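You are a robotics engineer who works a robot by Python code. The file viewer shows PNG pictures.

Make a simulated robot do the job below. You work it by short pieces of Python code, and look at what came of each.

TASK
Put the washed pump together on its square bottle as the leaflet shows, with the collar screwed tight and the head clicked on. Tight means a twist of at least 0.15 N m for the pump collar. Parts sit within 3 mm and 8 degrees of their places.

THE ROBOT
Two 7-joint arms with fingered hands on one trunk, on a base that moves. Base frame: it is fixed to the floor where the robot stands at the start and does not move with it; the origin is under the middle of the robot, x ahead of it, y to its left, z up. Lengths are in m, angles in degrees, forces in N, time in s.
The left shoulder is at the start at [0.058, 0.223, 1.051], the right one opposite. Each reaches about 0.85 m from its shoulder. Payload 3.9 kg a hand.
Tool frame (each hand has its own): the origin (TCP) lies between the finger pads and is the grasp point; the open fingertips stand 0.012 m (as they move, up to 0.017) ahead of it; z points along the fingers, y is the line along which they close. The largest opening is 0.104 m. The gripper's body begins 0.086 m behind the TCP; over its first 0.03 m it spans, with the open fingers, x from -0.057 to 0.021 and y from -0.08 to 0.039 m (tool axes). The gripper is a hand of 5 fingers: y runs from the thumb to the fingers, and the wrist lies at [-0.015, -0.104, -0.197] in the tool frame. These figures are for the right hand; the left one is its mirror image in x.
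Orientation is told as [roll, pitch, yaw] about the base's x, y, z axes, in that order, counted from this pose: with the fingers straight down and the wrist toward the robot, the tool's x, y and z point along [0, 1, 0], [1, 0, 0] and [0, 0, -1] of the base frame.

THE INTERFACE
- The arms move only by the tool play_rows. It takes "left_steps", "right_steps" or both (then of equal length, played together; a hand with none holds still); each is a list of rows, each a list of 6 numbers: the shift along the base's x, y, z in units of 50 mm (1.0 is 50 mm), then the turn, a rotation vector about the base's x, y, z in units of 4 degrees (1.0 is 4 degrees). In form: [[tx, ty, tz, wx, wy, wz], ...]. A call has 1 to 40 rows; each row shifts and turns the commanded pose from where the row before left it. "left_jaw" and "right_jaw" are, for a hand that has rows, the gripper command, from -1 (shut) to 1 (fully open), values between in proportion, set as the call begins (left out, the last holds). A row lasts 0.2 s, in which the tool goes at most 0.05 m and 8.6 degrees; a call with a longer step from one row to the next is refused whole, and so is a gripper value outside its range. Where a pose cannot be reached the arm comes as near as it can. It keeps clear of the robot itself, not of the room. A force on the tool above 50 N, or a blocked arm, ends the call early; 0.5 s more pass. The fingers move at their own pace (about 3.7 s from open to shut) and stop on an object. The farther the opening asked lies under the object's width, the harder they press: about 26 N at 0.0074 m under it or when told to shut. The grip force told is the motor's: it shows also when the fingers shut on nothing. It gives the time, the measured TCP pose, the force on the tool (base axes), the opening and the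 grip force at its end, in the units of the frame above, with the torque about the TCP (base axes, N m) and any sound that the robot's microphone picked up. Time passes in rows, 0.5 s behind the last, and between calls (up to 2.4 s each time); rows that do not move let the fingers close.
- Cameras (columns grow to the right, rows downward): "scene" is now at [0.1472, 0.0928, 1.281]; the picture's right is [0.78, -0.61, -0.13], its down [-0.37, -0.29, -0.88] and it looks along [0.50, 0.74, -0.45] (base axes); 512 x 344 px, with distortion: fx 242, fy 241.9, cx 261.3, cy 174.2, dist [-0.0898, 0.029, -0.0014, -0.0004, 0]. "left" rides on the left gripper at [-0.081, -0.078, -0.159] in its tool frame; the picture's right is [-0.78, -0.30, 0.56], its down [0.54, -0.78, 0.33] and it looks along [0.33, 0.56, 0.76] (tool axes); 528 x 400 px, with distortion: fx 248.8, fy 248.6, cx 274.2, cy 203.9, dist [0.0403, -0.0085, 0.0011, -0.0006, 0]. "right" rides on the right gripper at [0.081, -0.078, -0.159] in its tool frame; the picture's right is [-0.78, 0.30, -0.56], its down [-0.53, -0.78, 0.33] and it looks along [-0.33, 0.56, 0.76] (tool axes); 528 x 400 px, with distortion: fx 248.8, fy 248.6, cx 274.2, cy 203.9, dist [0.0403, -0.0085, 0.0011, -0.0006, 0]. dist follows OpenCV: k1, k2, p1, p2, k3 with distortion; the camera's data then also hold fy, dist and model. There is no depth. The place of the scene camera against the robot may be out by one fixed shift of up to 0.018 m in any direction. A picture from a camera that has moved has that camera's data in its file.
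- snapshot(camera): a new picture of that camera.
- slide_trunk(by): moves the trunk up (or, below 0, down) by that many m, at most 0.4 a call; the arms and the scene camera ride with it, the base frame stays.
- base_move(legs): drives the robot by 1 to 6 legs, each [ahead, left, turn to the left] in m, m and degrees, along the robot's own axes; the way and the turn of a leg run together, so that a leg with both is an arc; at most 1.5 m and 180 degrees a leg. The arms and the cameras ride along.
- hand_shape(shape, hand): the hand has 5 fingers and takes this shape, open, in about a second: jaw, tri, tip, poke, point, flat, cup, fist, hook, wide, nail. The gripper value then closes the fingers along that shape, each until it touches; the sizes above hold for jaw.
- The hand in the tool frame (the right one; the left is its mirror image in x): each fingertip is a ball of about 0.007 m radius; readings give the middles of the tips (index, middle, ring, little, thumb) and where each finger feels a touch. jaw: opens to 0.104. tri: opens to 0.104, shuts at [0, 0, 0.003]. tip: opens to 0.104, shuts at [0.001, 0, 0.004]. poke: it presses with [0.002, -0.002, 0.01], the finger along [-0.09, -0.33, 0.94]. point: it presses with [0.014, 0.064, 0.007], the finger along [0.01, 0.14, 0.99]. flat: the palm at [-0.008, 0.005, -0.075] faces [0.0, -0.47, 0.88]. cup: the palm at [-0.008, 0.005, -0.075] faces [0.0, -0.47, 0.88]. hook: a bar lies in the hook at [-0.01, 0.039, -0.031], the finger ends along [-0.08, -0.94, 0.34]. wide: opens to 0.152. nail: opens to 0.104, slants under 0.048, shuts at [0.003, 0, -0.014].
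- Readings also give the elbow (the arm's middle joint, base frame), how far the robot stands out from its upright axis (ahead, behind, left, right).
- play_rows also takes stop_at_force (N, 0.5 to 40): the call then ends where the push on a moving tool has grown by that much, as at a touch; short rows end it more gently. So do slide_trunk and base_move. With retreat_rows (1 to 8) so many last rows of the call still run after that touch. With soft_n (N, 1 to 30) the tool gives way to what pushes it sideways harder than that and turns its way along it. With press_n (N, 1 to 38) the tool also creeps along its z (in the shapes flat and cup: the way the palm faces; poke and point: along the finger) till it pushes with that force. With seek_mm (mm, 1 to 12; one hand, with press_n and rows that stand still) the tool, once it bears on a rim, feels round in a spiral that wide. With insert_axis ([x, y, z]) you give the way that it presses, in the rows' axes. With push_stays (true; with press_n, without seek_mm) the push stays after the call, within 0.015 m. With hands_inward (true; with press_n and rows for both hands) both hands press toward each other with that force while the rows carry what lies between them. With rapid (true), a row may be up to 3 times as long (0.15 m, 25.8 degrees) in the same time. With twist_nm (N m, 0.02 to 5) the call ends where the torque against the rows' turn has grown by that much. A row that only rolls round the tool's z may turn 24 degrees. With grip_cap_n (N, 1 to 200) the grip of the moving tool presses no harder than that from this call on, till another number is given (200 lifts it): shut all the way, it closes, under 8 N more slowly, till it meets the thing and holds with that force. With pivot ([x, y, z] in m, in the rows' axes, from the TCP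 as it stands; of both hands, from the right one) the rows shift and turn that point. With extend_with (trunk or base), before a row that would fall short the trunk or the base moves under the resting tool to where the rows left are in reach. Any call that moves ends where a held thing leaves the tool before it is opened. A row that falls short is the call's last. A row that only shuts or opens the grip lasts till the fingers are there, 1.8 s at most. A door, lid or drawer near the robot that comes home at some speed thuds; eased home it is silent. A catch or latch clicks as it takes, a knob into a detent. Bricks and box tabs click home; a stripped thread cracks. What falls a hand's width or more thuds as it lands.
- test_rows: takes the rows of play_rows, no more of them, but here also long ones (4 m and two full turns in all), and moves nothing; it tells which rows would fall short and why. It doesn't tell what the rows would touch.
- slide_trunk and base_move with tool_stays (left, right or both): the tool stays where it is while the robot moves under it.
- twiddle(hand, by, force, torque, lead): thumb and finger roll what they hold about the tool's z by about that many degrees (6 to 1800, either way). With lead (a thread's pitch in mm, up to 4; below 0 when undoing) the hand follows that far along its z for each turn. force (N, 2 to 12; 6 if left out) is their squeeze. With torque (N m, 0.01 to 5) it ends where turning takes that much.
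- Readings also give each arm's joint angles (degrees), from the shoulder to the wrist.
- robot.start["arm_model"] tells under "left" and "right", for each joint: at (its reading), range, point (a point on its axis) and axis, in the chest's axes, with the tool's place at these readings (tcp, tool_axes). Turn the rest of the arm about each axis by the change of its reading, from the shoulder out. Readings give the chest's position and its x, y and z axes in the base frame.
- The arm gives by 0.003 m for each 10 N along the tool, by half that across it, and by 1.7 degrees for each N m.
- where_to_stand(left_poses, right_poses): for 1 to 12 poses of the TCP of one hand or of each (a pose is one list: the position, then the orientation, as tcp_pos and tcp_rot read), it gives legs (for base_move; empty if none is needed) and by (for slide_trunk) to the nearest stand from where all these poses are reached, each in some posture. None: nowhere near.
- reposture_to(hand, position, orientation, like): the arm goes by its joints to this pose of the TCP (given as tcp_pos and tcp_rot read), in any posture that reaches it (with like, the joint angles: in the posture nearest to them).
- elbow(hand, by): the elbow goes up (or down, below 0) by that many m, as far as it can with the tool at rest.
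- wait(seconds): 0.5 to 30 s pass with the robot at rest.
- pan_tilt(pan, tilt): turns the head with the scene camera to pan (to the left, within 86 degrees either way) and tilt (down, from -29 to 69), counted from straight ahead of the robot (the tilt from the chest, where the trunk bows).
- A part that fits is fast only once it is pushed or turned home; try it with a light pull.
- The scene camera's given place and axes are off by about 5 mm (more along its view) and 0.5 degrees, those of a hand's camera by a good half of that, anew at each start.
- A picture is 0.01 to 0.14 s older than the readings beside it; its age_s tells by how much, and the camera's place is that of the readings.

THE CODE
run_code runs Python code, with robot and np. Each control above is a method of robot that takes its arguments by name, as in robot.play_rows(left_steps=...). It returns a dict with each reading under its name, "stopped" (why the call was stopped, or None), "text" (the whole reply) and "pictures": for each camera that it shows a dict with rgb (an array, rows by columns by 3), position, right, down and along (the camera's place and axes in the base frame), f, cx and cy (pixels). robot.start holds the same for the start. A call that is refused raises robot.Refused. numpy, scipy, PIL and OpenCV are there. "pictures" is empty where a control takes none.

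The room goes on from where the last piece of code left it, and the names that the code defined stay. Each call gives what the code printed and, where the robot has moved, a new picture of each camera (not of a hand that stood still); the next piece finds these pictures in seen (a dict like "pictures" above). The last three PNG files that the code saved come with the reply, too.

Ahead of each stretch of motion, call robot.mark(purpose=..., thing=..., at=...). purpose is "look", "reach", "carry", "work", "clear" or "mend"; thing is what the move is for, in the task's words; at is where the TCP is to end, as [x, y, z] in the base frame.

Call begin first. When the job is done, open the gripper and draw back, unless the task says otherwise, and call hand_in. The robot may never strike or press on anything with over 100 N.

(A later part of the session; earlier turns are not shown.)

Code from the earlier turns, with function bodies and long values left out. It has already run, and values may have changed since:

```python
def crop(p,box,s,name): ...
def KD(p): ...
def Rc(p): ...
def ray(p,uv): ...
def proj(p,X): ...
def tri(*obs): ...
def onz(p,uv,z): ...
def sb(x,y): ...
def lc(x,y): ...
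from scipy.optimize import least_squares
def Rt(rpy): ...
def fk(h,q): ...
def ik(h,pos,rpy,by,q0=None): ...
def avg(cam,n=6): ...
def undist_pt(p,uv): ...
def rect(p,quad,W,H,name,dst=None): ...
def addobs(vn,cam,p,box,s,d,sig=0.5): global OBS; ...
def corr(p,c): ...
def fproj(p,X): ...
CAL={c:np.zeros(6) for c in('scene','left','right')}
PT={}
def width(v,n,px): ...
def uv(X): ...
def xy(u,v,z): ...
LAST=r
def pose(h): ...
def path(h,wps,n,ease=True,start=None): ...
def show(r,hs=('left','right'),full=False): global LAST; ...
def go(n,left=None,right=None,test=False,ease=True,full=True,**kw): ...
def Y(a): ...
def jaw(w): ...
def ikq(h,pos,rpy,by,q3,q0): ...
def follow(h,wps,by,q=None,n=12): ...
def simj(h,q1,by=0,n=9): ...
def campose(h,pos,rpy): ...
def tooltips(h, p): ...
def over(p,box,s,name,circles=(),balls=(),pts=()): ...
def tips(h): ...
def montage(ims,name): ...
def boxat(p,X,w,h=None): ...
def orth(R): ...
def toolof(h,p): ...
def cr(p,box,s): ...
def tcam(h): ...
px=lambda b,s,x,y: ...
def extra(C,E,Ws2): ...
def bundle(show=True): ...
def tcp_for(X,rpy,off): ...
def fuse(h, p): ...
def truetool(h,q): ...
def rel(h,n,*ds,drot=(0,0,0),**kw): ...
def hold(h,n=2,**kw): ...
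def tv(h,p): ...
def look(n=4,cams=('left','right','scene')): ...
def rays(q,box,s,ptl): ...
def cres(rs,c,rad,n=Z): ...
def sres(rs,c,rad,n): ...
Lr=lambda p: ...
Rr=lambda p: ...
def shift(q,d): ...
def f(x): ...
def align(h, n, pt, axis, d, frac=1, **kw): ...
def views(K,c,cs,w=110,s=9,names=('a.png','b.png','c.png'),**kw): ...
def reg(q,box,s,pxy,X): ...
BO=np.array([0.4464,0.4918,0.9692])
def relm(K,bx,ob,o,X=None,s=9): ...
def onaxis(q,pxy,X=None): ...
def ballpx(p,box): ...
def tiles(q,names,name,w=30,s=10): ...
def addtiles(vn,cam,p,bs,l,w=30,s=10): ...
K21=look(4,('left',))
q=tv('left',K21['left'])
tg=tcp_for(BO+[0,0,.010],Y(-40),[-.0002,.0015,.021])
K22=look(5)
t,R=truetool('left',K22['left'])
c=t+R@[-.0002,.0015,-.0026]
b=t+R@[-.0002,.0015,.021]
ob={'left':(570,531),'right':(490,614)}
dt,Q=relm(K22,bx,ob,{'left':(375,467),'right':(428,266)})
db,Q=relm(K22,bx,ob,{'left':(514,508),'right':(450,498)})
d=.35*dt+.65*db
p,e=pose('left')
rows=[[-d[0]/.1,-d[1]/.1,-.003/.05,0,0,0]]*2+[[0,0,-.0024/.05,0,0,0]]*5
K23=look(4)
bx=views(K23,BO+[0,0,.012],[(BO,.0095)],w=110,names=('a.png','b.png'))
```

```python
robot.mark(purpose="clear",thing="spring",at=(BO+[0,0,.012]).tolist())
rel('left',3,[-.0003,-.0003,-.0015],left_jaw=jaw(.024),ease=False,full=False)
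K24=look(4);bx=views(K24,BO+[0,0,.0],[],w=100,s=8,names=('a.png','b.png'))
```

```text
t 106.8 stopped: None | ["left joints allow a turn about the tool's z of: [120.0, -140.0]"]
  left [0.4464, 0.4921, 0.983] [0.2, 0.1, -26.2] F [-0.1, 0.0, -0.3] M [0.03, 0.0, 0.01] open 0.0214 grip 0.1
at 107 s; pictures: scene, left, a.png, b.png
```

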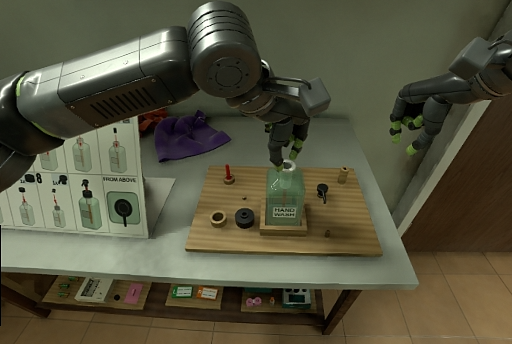

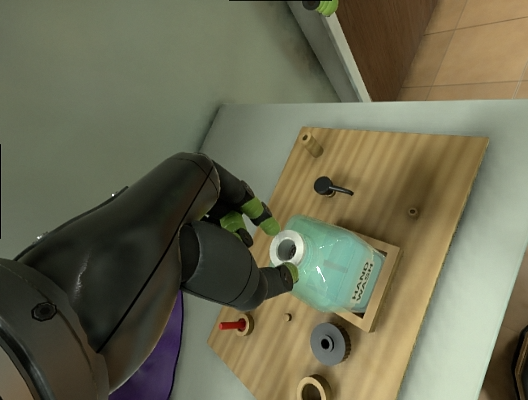

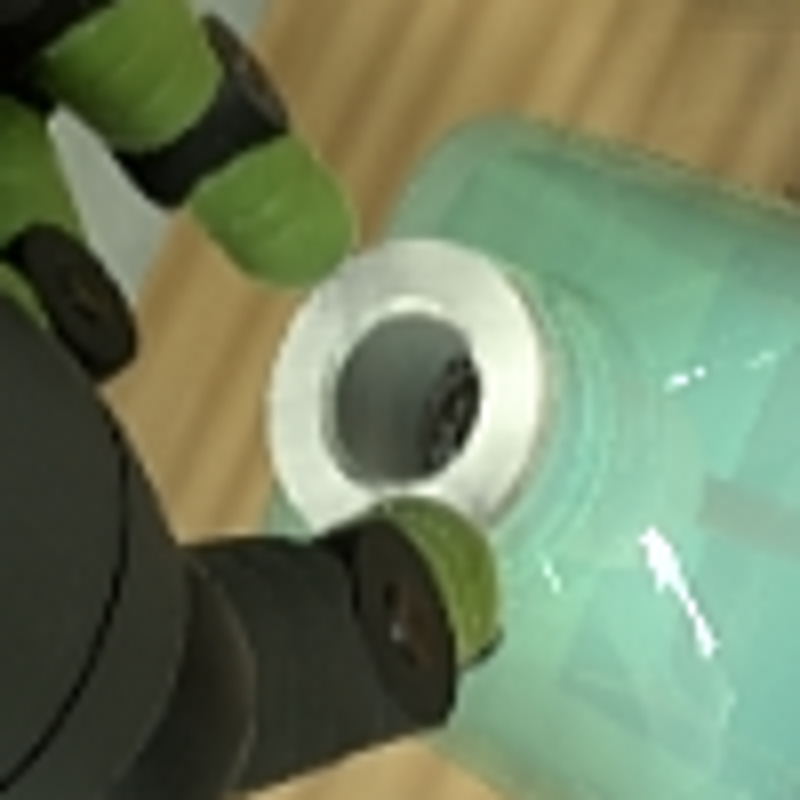

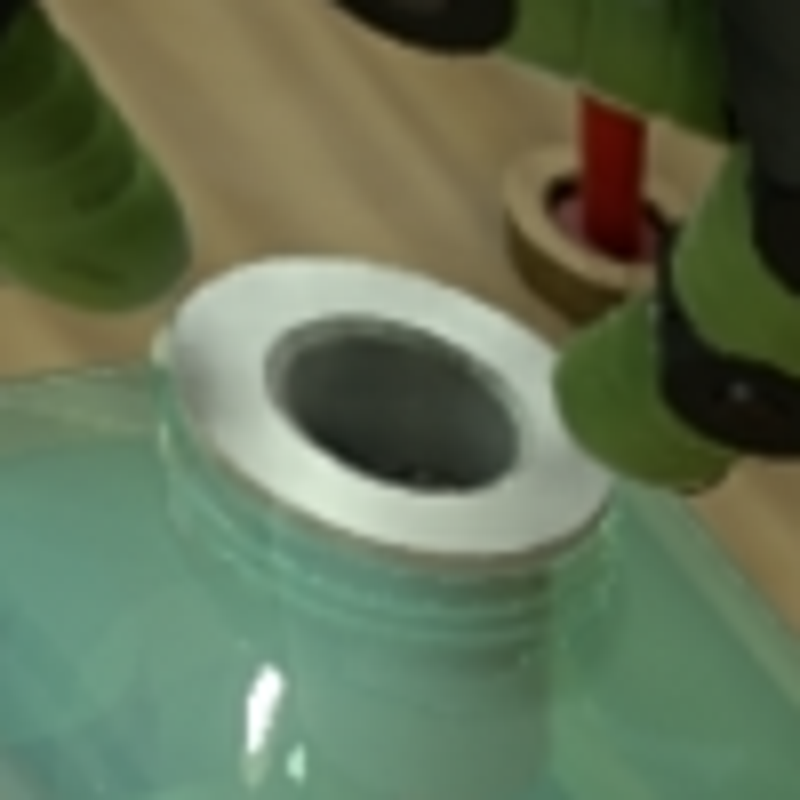

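```python
Rd=PT['red'];p,e=pose('left')
robot.mark(purpose="reach",thing="piston",at=(Rd-[0,0,.005]).tolist())
w=[(xy(.56,.385,.996),Y(-35)),(xy(.63,.475,.985),Y(-15)),(Rd+[0,-.002,.07],Y(-6)),(Rd+[0,0,.026],Y(-5))]
go(15,left=w+[(Rd-[0,0,.006],Y(-5))],test=True)
go(15,left=w);show(robot.wait(seconds=.5),[])
K25=look(5);cs=[(Rd,.004),(PT['redh'],.0085),(PT['redh'],.014)]
bx=views(K25,Rd-[0,0,.005],cs,w=90,s=10,balls=[(t,.007) for t in tips('left')]);print(bx)
```

```text
every row is in reach
left fingertips at the last pose, as now bent (base frame): [[0.545, 0.654, 0.858], [0.521, 0.658, 0.91], [0.515, 0.675, 0.918], [0.512, 0.685, 0.924], [0.506, 0.648, 0.858]]
t 110.3 stopped: None | ["left joints allow a turn about the tool's z of: [120.0, -120.0]"]
  left [0.5259, 0.6513, 0.8959] [-0.1, 0.1, 8.8] F [0.0, -0.9, 0.3] M [0.01, 0.03, 0.0] open 0.0214 grip 0.1
    q [103.9, 34.2, -88.2, 93.5, 63.1, -72.6, 58.1] elbow uv [0.3895 0.7829 1.0731] tips [[0.0001, 0.0194, 0.0039], [0.0081, -0.0041, -0.0468], [0.0251, -0.0075, -0.0568], [0.0361, -0.008, -0.0617], [0.0, -0.0203, 0.0042]]
t 110.8 stopped: None | ['left_mean force: [-0.23, 0.01, 0.09]', 'right_mean force: [0.12, 0.11, -0.39]']
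{'left': (253, 208, 343, 298), 'right': (51, 0, 141, 90), 'scene': (197, 135, 259, 197)}
at 111 s; pictures: scene, left, a.png, b.png, c.png
```

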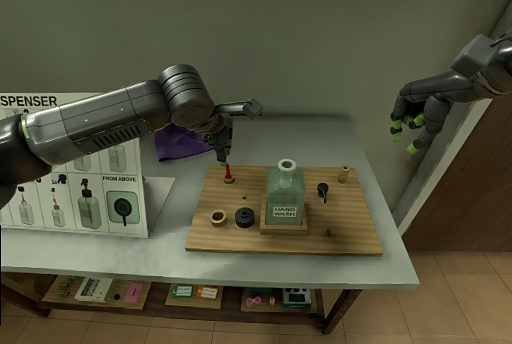

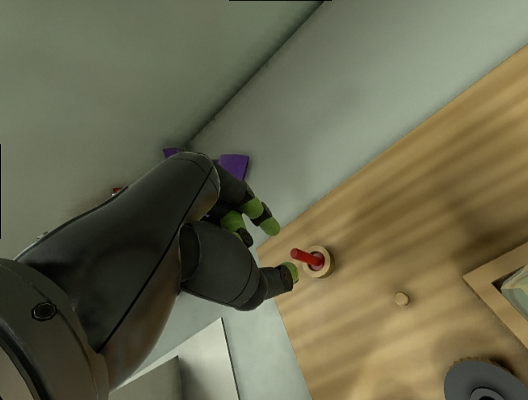

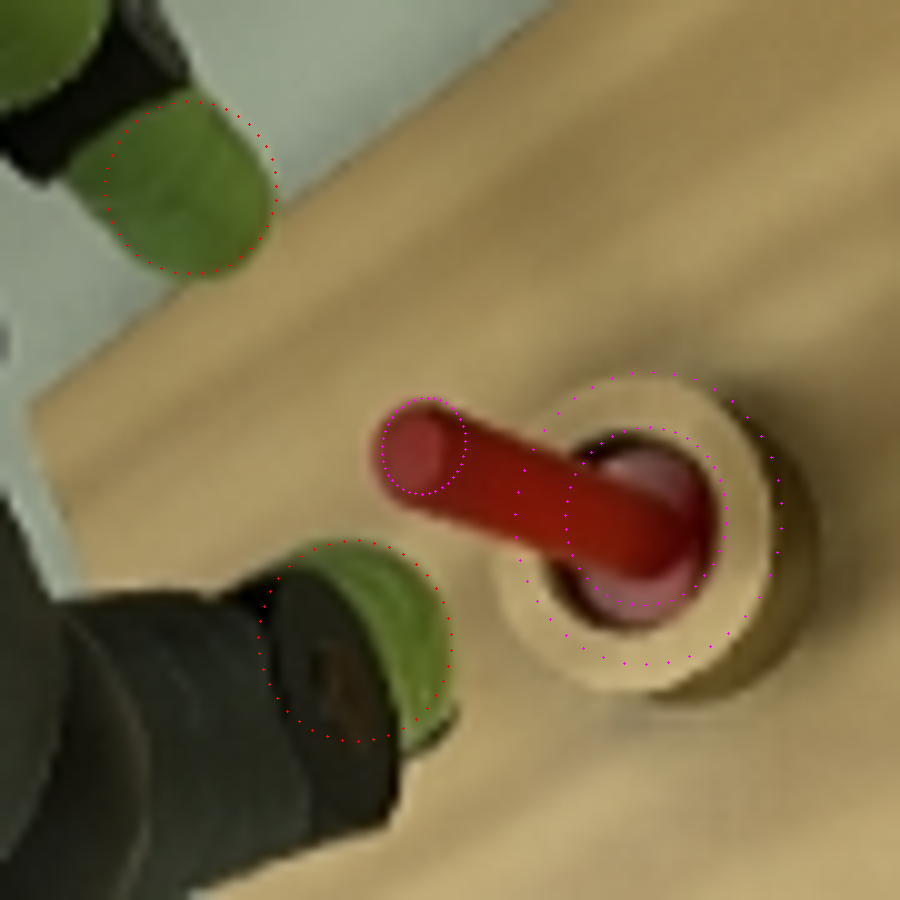

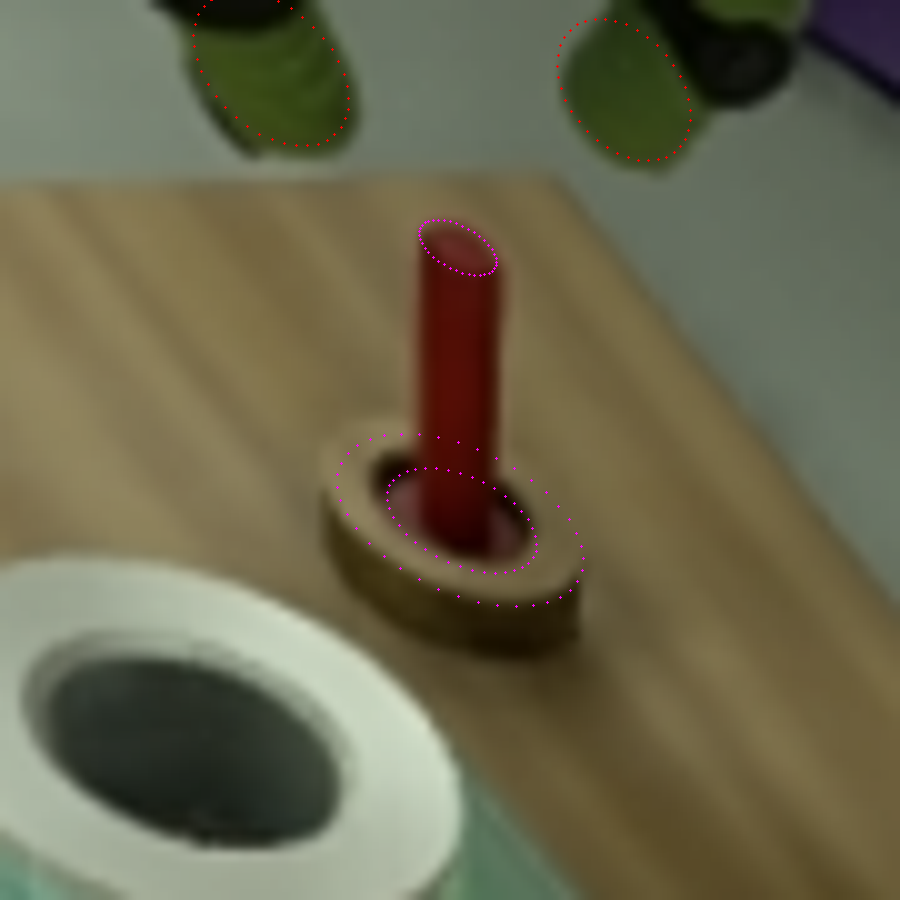

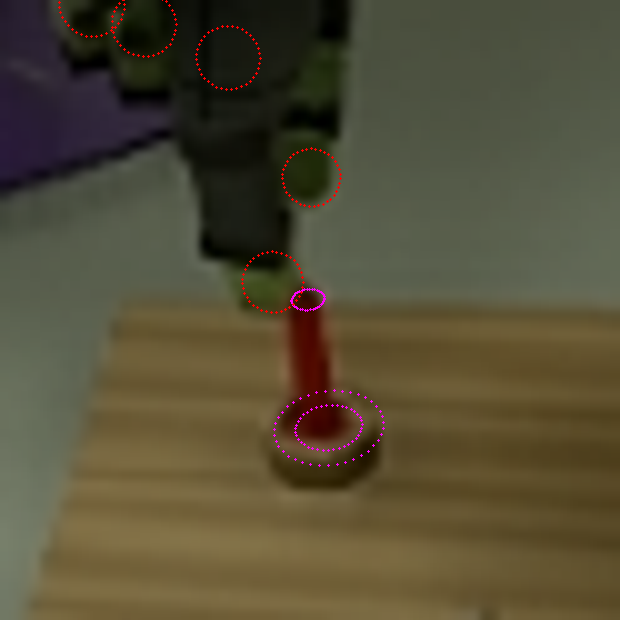

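```python
def intool(h,box,s,pxy,z): return onz(corr(tcam(h),CAL[h]),px(box,s,*pxy),z)
t,R=truetool('left',K25['left']);st=intool('left',bx['left'],10,(414,450),t[2]-Rd[2]-.0005);print(st)
rel('left',7,R@(st-[-.0004,0,-.0065]),full=False);show(robot.wait(seconds=.5),['left'])
K26=look(4,('left','right'));q=tv('left',K26['left']);c=np.array([-.0004,0,-.0065]);t,R=truetool('left',K26['left'])
montage([over(q,boxat(q,c+[0,0,.01],70),11,None,circles=[(c,.0035),(c+[0,0,.01],.0045),(c+[0,0,.045],.0045)],balls=[(np.array(x),.007) for x in LAST['left_fingertips']]),over(K26['right'],(61,0,131,70),11,None,circles=[(t+R@c,.0035)],balls=[(t+R@x,.007) for x in LAST['left_fingertips']])],'a.png')
```

```text
[-0.0014 -0.0003  0.0248]
t 112.5 stopped: None | ["left joints allow a turn about the tool's z of: [120.0, -120.0]"]
  left [0.525, 0.6506, 0.8638] [-0.1, 0.1, 8.8] F [-1.0, 1.0, 0.6] M [0.02, 0.0, 0.01] open 0.0214 grip 0.0
t 113.0 stopped: None | ['left_mean force: [0.49, 0.03, -0.1]', 'right_mean force: [-0.07, -0.04, 0.11]']
  left [0.5249, 0.6507, 0.8638] [-0.1, 0.1, 8.8] F [1.6, 0.6, 0.5] M [0.01, 0.03, 0.02] open 0.0214 grip 0.1
at 113 s; pictures: scene, left, a.png
```

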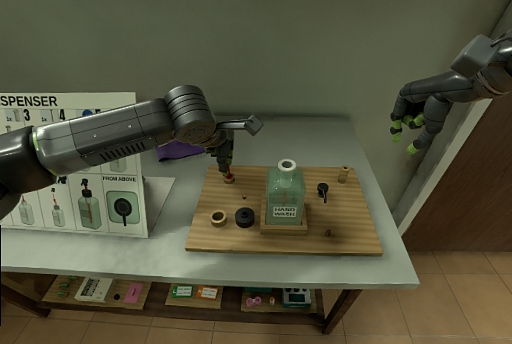

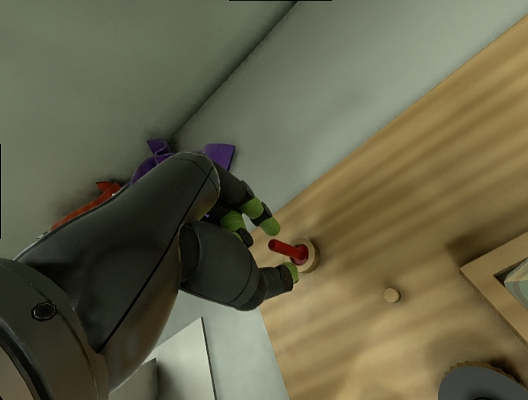

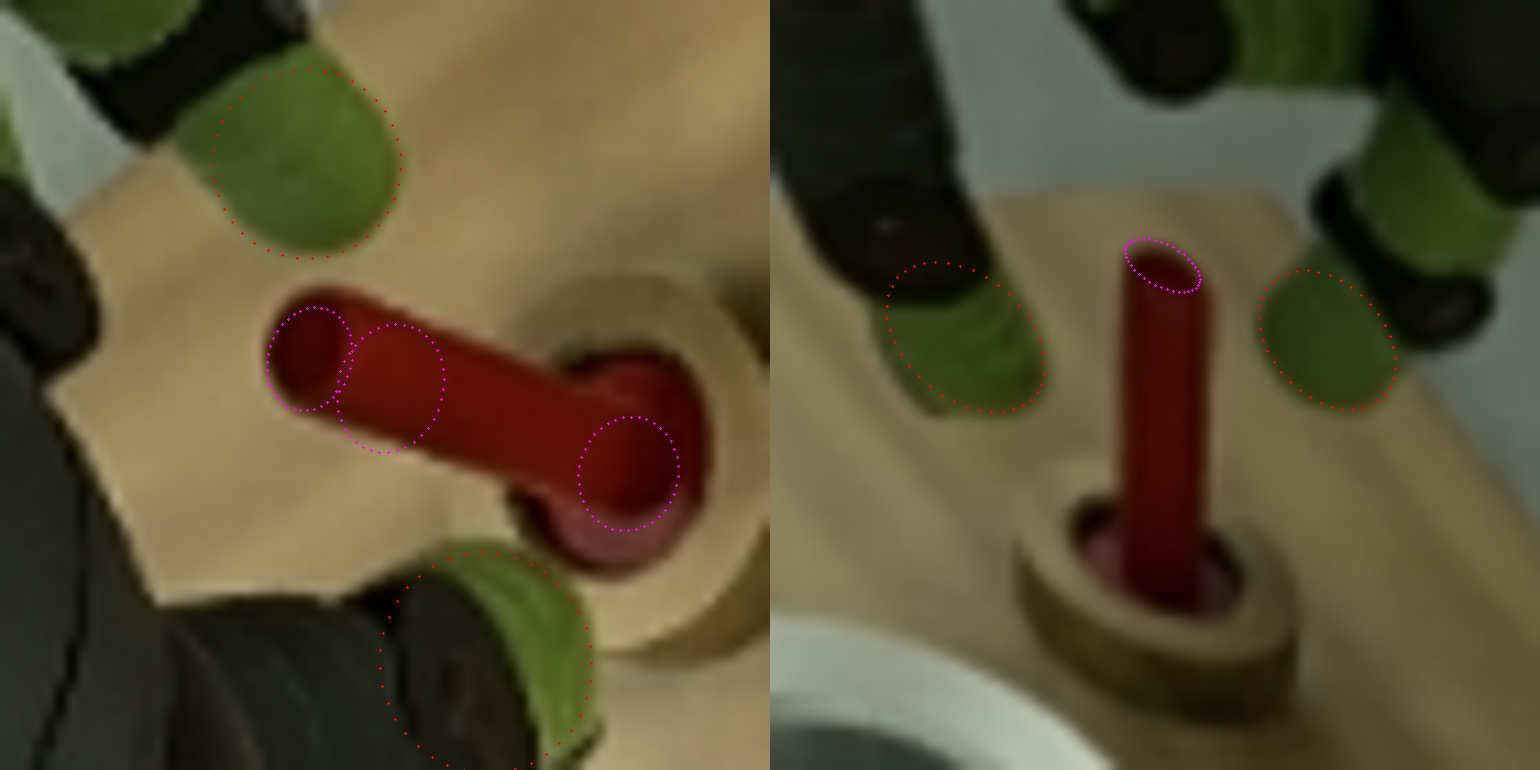

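```python
r_=hold('left',4,left_jaw=-1,grip_cap_n=4)
K27=look(2,('left',));q=tv('left',K27['left']);im0=over(q,boxat(q,c+[0,0,.01],70),11,None,circles=[(c,.0035)])
tc=[x for x in r_.get('left_touch',[]) if isinstance(x,list)] if not isinstance(r_.get('left_touch'),str) else eval(r_['left_touch'].replace(' -,',''));print(tc)
if len(tc)==2 and max(abs(x[0]) for x in tc)<.003:
    p,e=pose('left');tg=tcp_for(BO+[0,0,.010],Y(-40),[-.0004,.0005,.048])
    robot.mark(purpose="carry",thing="piston",at=(tg-[0,0,.025]).tolist())
    go(19,left=[(p+[0,0,.03],Y(-5)),(p+[0,-.003,.09],Y(-7)),(xy(.635,.475,1.018),Y(-17)),(xy(.575,.402,1.035),Y(-34)),(tg,Y(-40))]);show(robot.wait(seconds=.5),[])
    K28=look(5);t,R=truetool('left',K28['left']);c=t+R@[-.0004,.0005,-.0065];b=t+R@[-.0004,.0005,.048];print(c-BO,b-BO)
    bx=views(K28,BO+[0,0,.025],[(BO,.0098),(c,.0035),(b,.008),(b+[0,0,.008],.008)],w=110);print(bx)
else: im0.save('a.png')
```

```text
t 114.6 stopped: None | ['left_mean force: [0.29, 0.0, 0.26]', 'left_touch: [[-0.0013, 0.0048, 0.0048], -, -, -, [0.0, -0.0042, 0.0026]]', 'right_mean force: [-0.03, -0.16, 0.16]', "left joints allow a turn about the tool's z of: [120.0, -120.0]"]
  left [0.525, 0.6507, 0.8639] [-0.1, 0.1, 8.8] F [-0.3, 0.1, -0.9] M [0.01, 0.01, 0.0] open 0.0025 grip 3.5
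    q [101.7, 34.5, -90.7, 94.3, 60.3, -69.7, 60.4] elbow uv [0.3912 0.7818 1.0591] tips [[-0.0008, 0.0095, 0.0047], [0.0082, -0.0034, -0.0537], [0.0248, -0.0059, -0.0615], [0.0359, -0.0061, -0.0671], [0.0003, -0.0102, 0.0022]]
[[-0.0013, 0.0048, 0.0048], [0.0, -0.0042, 0.0026]]
t 118.9 stopped: None | ['left_touch: [[-0.0004, 0.005, 0.0037], -, -, -, [-0.0011, -0.0027, 0.0034]]', "left joints allow a turn about the tool's z of: [110.0, -130.0]"]
  left [0.4463, 0.4911, 1.0253] [-0.3, 0.0, -26.6] F [-0.6, 0.0, 0.5] M [-0.02, 0.05, 0.05] open 0.0025 grip 4.0
    q [115.3, 24.5, -77.4, 99.4, 85.1, -76.2, 38.2] elbow uv [0.4011 0.7322 1.135 ] tips [[-0.0008, 0.0095, 0.0047], [0.0079, -0.0025, -0.0552], [0.0253, -0.0066, -0.0627], [0.0356, -0.0055, -0.0677], [-0.0009, -0.0105, 0.0034]]
t 119.4 stopped: None | ['left_mean force: [0.16, -0.19, 0.33]', 'left_touch: [[-0.0008, 0.0046, 0.0041], -, -, -, [-0.001, -0.0035, 0.0031]]', 'right_mean force: [0.22, 0.03, -0.24]']
[-0.     -0.0012  0.0623] [-0.0001 -0.0015  0.0078]
{'left': (240, 200, 350, 310), 'right': (13, 0, 123, 110), 'scene': (250, 115, 326, 191)}
at 119 s; pictures: scene, left, a.png, b.png, c.png
```

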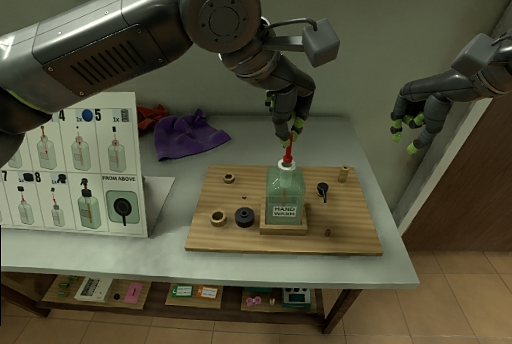

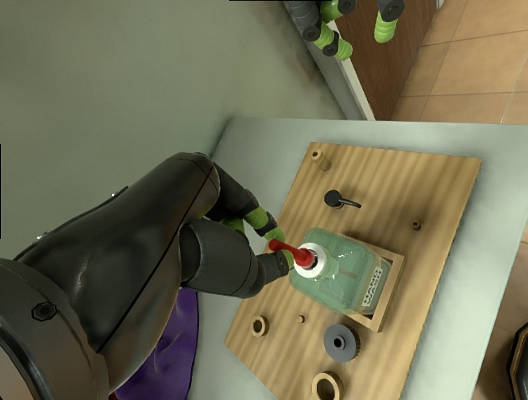

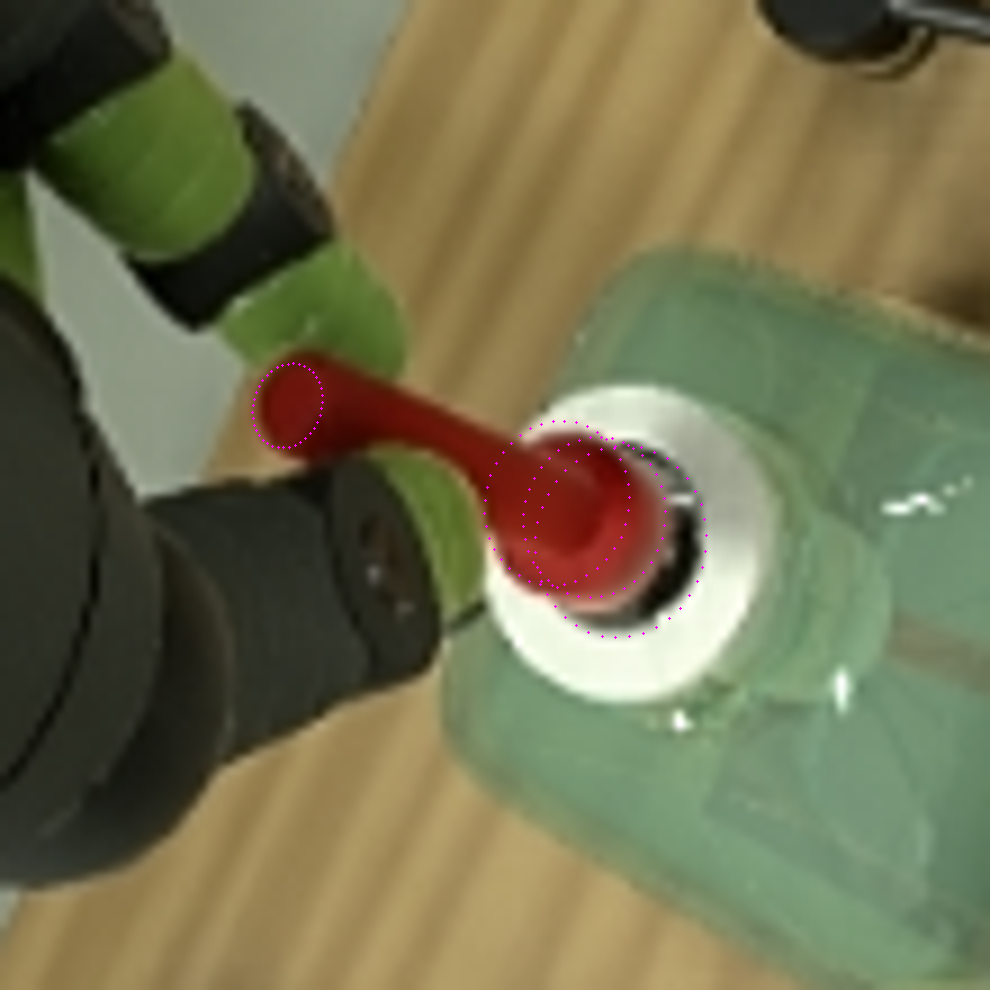

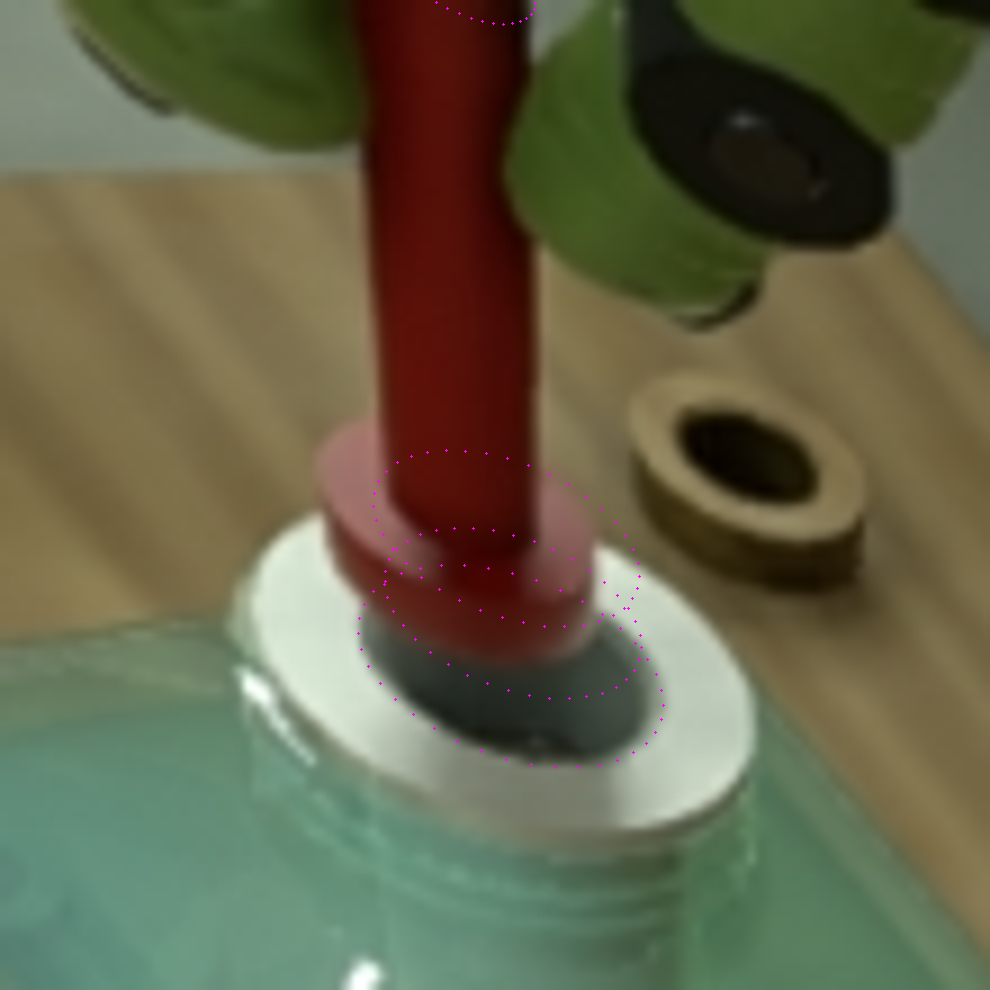

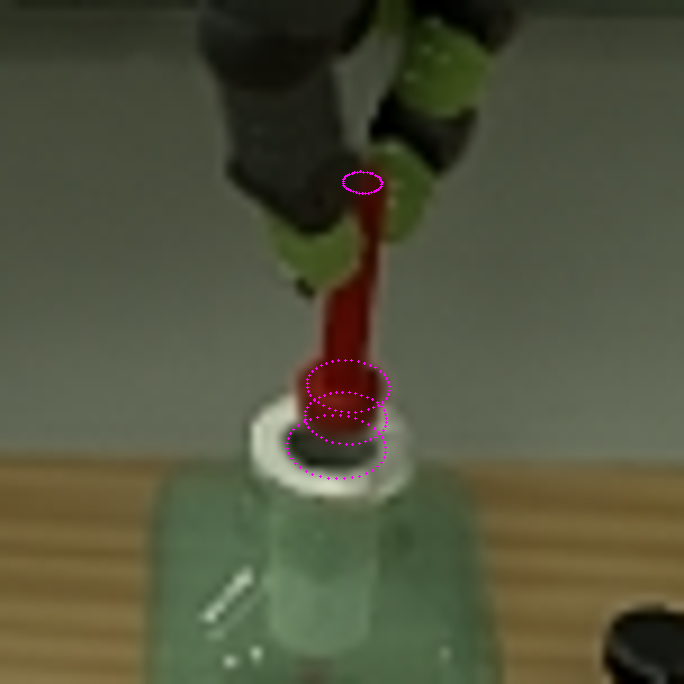

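```python
ob={'left':(617,541),'right':(506,664),'scene':(333,441)}
db,Q=relm(K28,bx,ob,{'left':(565,513),'right':(458,514)})
Lr=lambda p:rays(Q['left'],bx['left'],9,p);Rr=lambda p:rays(Q['right'],bx['right'],9,p)
sil=[Rr([(355,5),(367,200),(383,420),(533,10),(538,300),(540,460)]),Lr([(350,365),(430,403),(510,440),(320,460)])]
top=Lr([(293,410)]);pf=[Rr([(317,470),(345,428),(350,540),(420,587),(520,606),(580,590),(596,550),(570,495)]),Lr([(570,431),(620,458),(555,594),(510,575),(488,530)])]
pb=[Rr([(335,570),(380,620),(450,657),(520,668),(570,652)]),Lr([(655,485),(665,525),(645,580),(595,614)])]
def f(x):
    b_,c_=x[:3],x[3:6];n=(c_-b_)/np.linalg.norm(c_-b_)
    return np.concatenate([cres(r_,b_,x[6],n) for r_ in pf]+[.5*cres(r_,b_-n*x[8],x[6]-.0005,n) for r_ in pb]+[sres(r_,b_,x[7],n) for r_ in sil]+[2*np.cross(c_-top[0],top[1][0])])*1000
rr=least_squares(f,np.r_[BO+db,c,.008,.0045,.008]);x=rr.x;n=(x[3:6]-x[:3])/np.linalg.norm(x[3:6]-x[:3])
print('face',x[:3]-BO,'top',x[3:6]-BO,x[6:],np.abs(rr.fun).max(),'bottom',x[:3]-n*x[8]-BO,np.degrees(n[:2]))
print((fproj(Q['scene'],[x[:3],x[3:6]])+.5-bx['scene'][:2])*9)
```

```text
rel [-0.0028 -0.0018  0.018 ] [0.0001, 0.0001]
face [-0.0024 -0.0016  0.0178] top [-0.0006 -0.0017  0.062 ] [0.0082 0.0044 0.0072] 0.9580877989966416 bottom [-0.0027 -0.0016  0.0107] [ 2.3698 -0.1312]
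[[344.0326 379.1669]
 [361.108  179.8344]]
at 119 s; pictures: none, as the robot has not moved
```

```python
bot=x[:3]-n*x[8]
align('left',4,bot,n,[BO[0]-bot[0],BO[1]-bot[1],-.007],frac=.85,full=False);show(robot.wait(seconds=.5),[])
K29=look(4);bx=views(K29,BO+[0,0,.025],[(BO,.0098),(BO+[0,0,.0108],.0082),(BO+[0,0,.055],.0035),(BO-[0,0,.0005],.0168)],w=110);print(bx)
```

```text
t 120.4 stopped: None | ['left_touch: [[-0.001, 0.0052, 0.0043], -, -, -, [-0.001, -0.0041, 0.0035]]', "left joints allow a turn about the tool's z of: [120.0, -140.0]"]
  left [0.4481, 0.4924, 1.0179] [0.7, -1.6, -26.5] F [0.2, -0.7, -0.4] M [0.02, 0.0, 0.0] open 0.0027 grip 3.4
t 120.9 stopped: None | ['left_mean force: [-0.12, -0.2, -0.2]', 'left_touch: [[-0.0008, 0.0044, 0.0045], -, -, -, [-0.0012, -0.0031, 0.0033]]', 'right_mean force: [0.28, -0.02, 0.0]']
{'left': (239, 198, 349, 308), 'right': (13, 0, 123, 110), 'scene': (250, 115, 326, 191)}
at 121 s; pictures: scene, left, a.png, b.png, c.png
```

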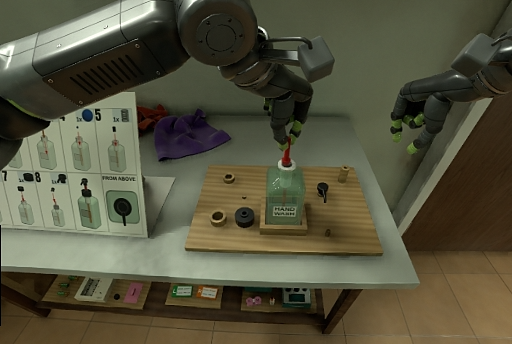

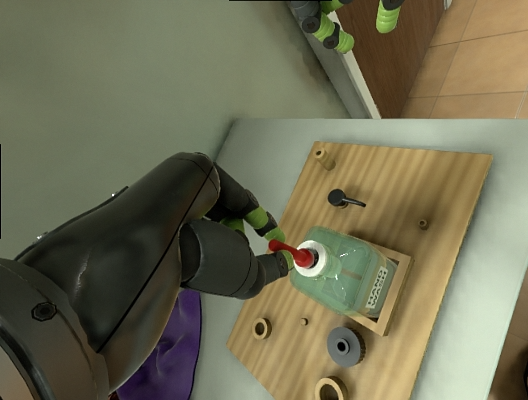

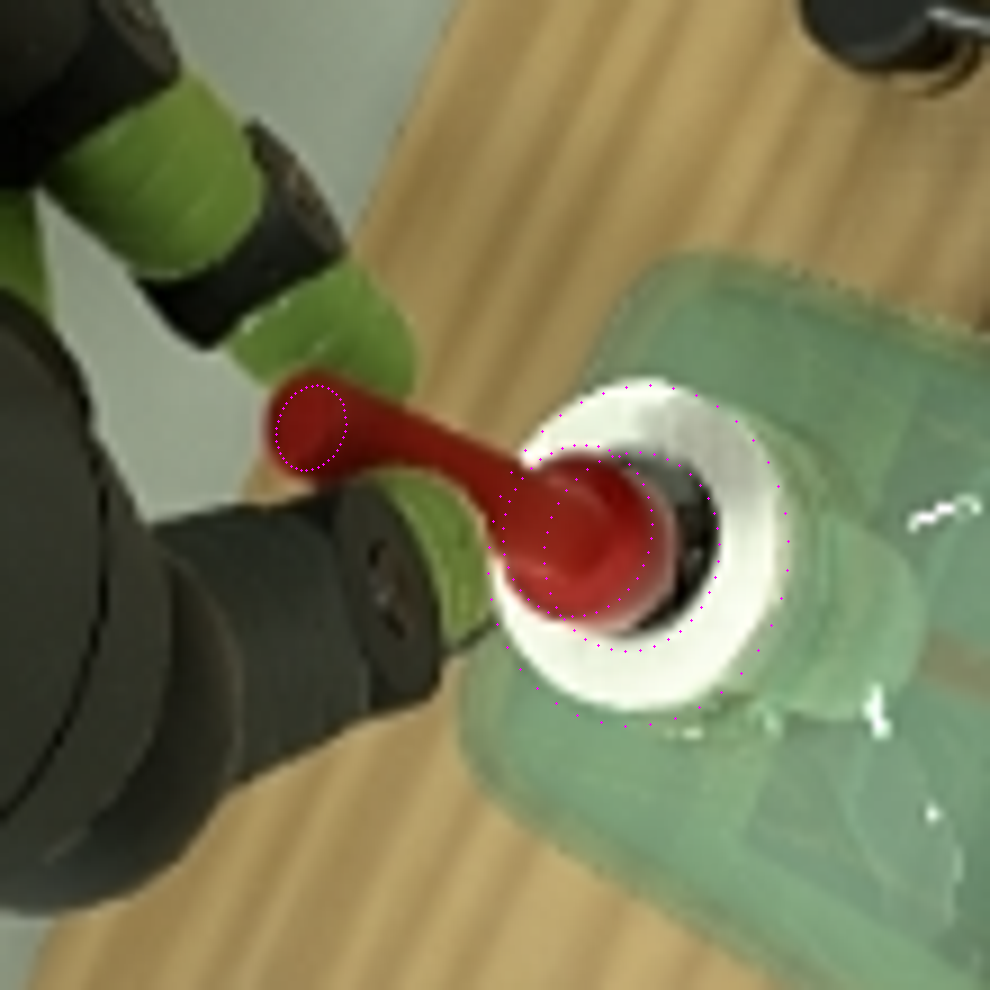

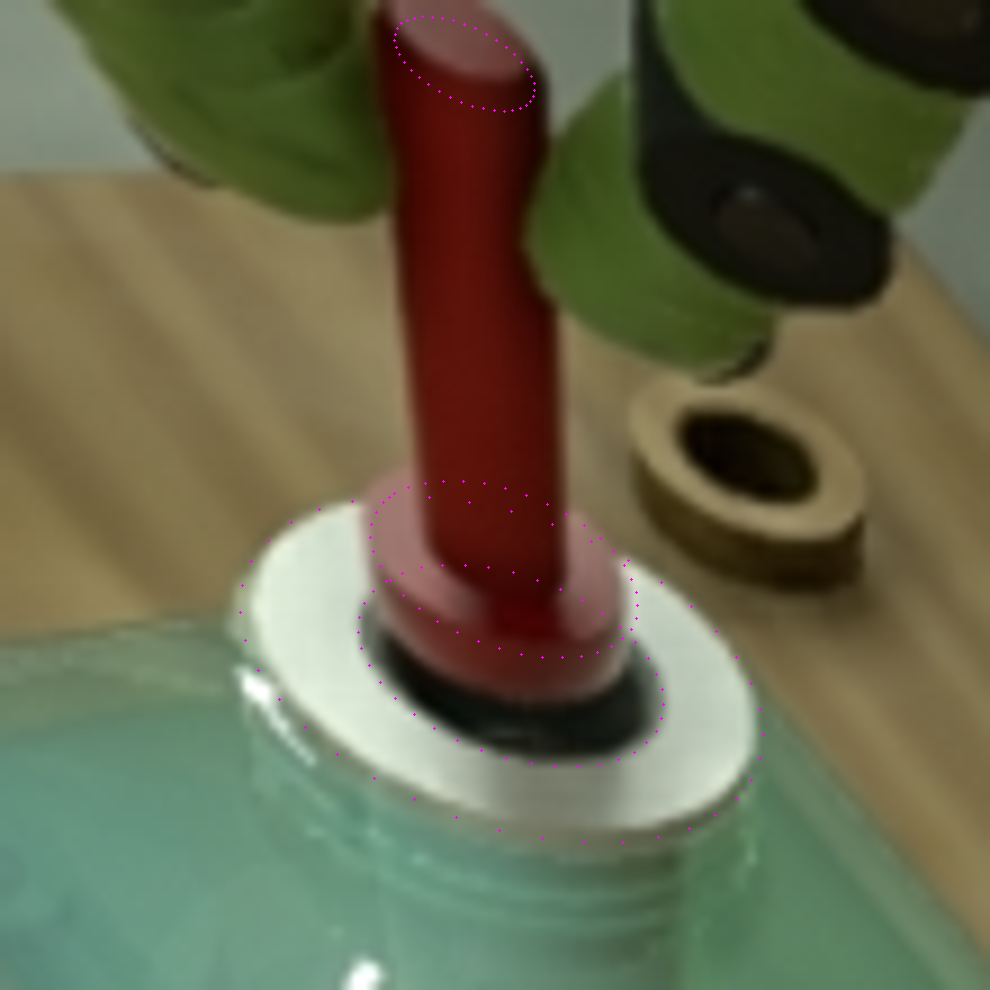

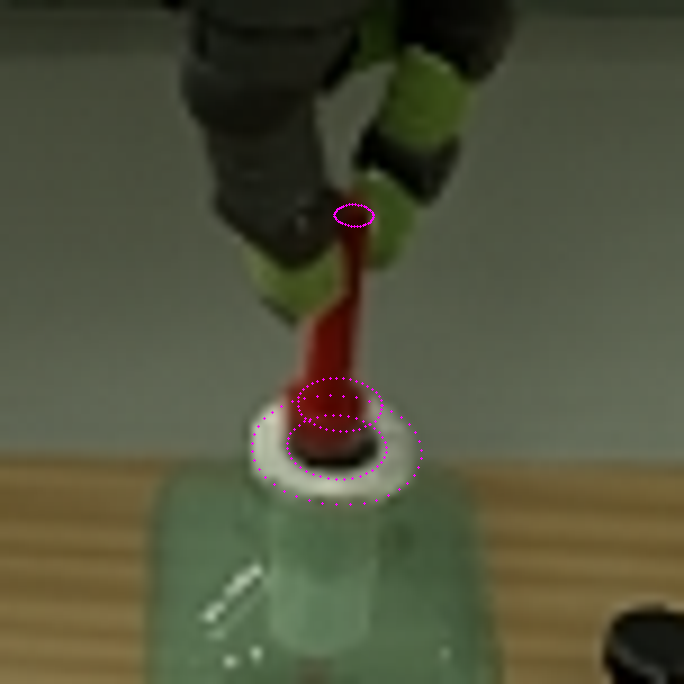

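```python
d,Q=relm(K29,bx,{'left':(631,541),'right':(506,664)},{'left':(574,534),'right':(492,556)})
assert np.abs(d[:2]).max()<.002
rows=[[-d[0]/.05*.8,-d[1]/.05*.8,-.001/.05,0,0,0]]+[[0,0,-.002/.05,0,0,0]]*9
show(robot.play_rows(left_steps=rows,stop_at_force=2),['left'])
K30=look(4);bx=views(K30,BO+[0,0,.015],[(BO,.0098),(BO+[0,0,.038],.0035)],w=110,s=8,names=('a.png','b.png'))
```

```text
rel [0.     0.0014 0.0102] [0.0002, 0.0002]
t 123.3 stopped: None | ['left_touch: [[-0.0011, 0.0046, 0.0038], -, -, -, [-0.0008, -0.0043, 0.0037]]', "left joints allow a turn about the tool's z of: [120.0, -140.0]"]
  left [0.448, 0.4912, 1.0004] [0.7, -1.7, -26.5] F [-0.4, -0.2, -0.7] M [-0.02, 0.02, 0.04] open 0.0029 grip 3.9
at 123 s; pictures: scene, left, a.png, b.png
```

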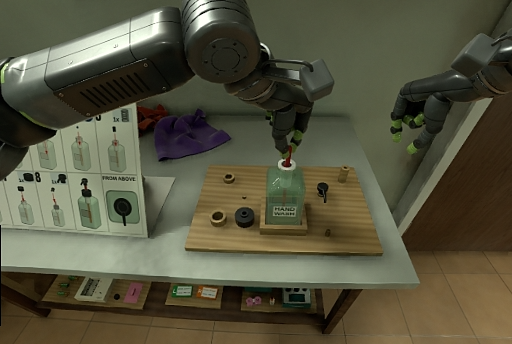

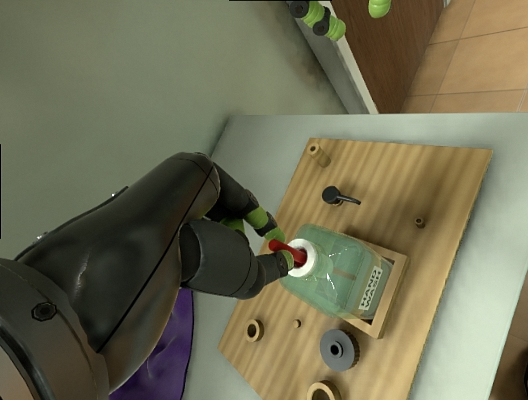

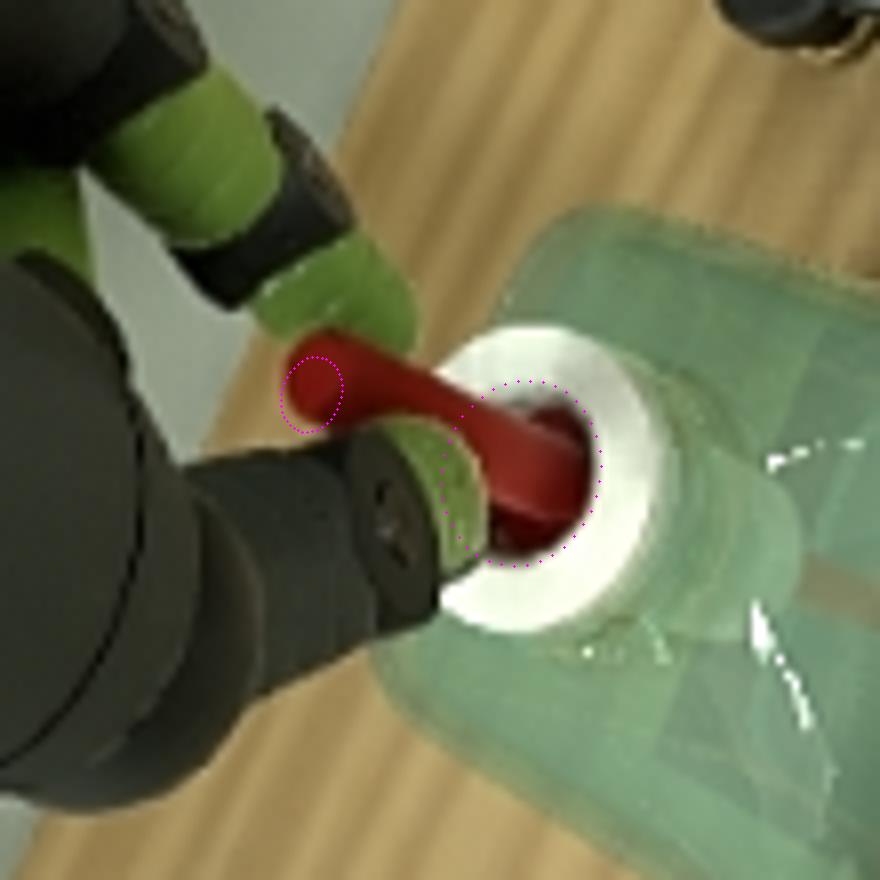

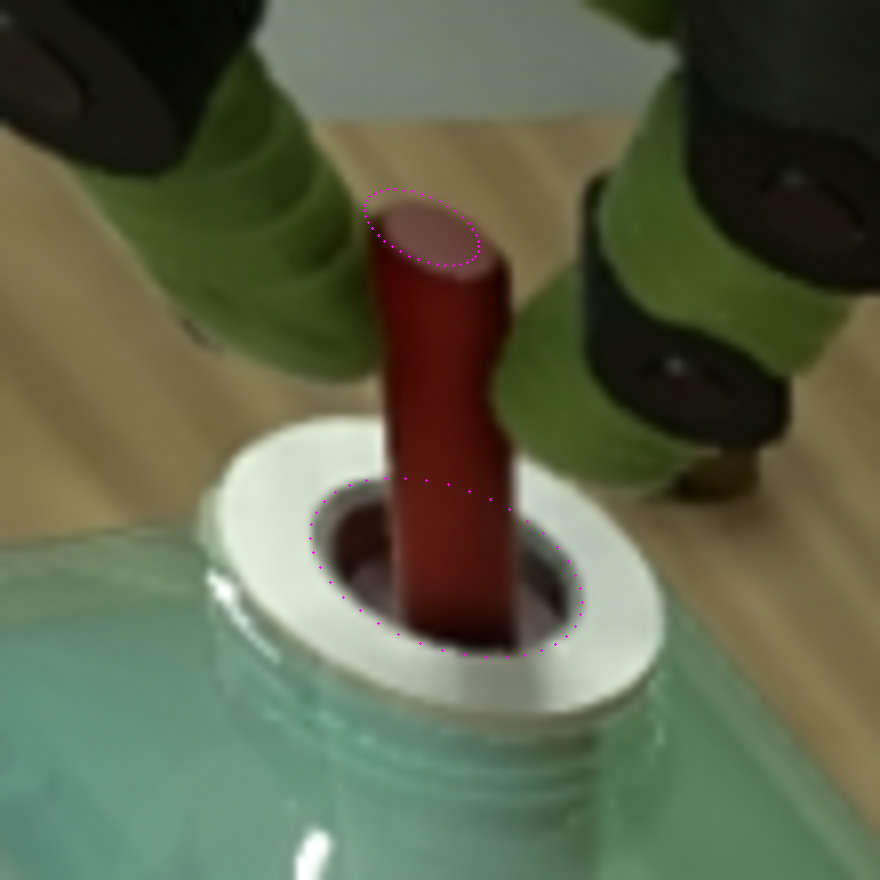

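```python
robot.mark(purpose="clear",thing="piston",at=(BO+[0,0,.055]).tolist())
rel('left',3,[-.0005,0,-.001],left_jaw=jaw(.055),ease=False,full=False)
Cl=PT['collar'];p,e=pose('left')
robot.mark(purpose="reach",thing="pump collar",at=[Cl[0],Cl[1],.8325])
w=[(p+[0,.003,.02],Y(-39)),(xy(.542,.43,1.025),Y(-20)),(xy(.536,.466,.97),Y(-4)),(Cl+[-.001,.004,.06],Y(0)),(Cl+[0,0,.018],Y(0))]
go(17,left=w+[(Cl-[0,0,.01],Y(0))],test=True)
go(17,left=w);show(robot.wait(seconds=.5),[])
K31=look(5);cs=[(Cl,.005),(Cl-[0,0,.004],.0205),(Cl-[0,0,.0265],.0205)]
over(K31['left'],boxat(K31['left'],Cl,110),9,'a.png',circles=cs,balls=[(t,.007) for t in tips('left')]);print(boxat(K31['left'],Cl,110))
over(K31['right'],(13,0,123,110),8,'b.png',circles=[(BO,.0098),(BO+[0,0,.036],.0035)])
over(K31['scene'],(215,130,325,240),8,'c.png',circles=[(BO,.0098),(BO+[0,0,.036],.0035)]);
```

```text
t 125.7 stopped: None | ["left joints allow a turn about the tool's z of: [120.0, -140.0]"]
  left [0.4483, 0.4914, 0.9991] [0.7, -1.7, -26.5] F [1.0, 0.8, -0.7] M [-0.01, -0.03, 0.0] open 0.0556 grip 0.1
every row is in reach
left fingertips at the last pose, as now bent (base frame): [[0.447, 0.577, 0.828], [0.408, 0.577, 0.879], [0.401, 0.592, 0.887], [0.398, 0.602, 0.893], [0.379, 0.561, 0.828]]
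t 129.5 stopped: None | ["left joints allow a turn about the tool's z of: [230.0, -100.0]"]
  left [0.416, 0.5696, 0.86] [0.1, -0.1, 13.8] F [0.2, 0.0, -0.4] M [0.0, -0.01, 0.03] open 0.0556 grip 0.1
    q [105.3, 31.9, -94.6, 119.3, 56.1, -85.1, 89.8] elbow uv [0.3948 0.7723 1.0768] tips [[0.0004, 0.0338, 0.0041], [0.0091, -0.0036, -0.0473], [0.0248, -0.0071, -0.0554], [0.0364, -0.009, -0.0622], [0.0005, -0.0364, 0.0033]]
t 130.0 stopped: None | ['left_mean force: [-0.23, 0.09, -0.35]', 'right_mean force: [-0.09, 0.2, -0.14]']
(235, 197, 345, 307)
at 130 s; pictures: scene, left, a.png, b.png, c.png
```

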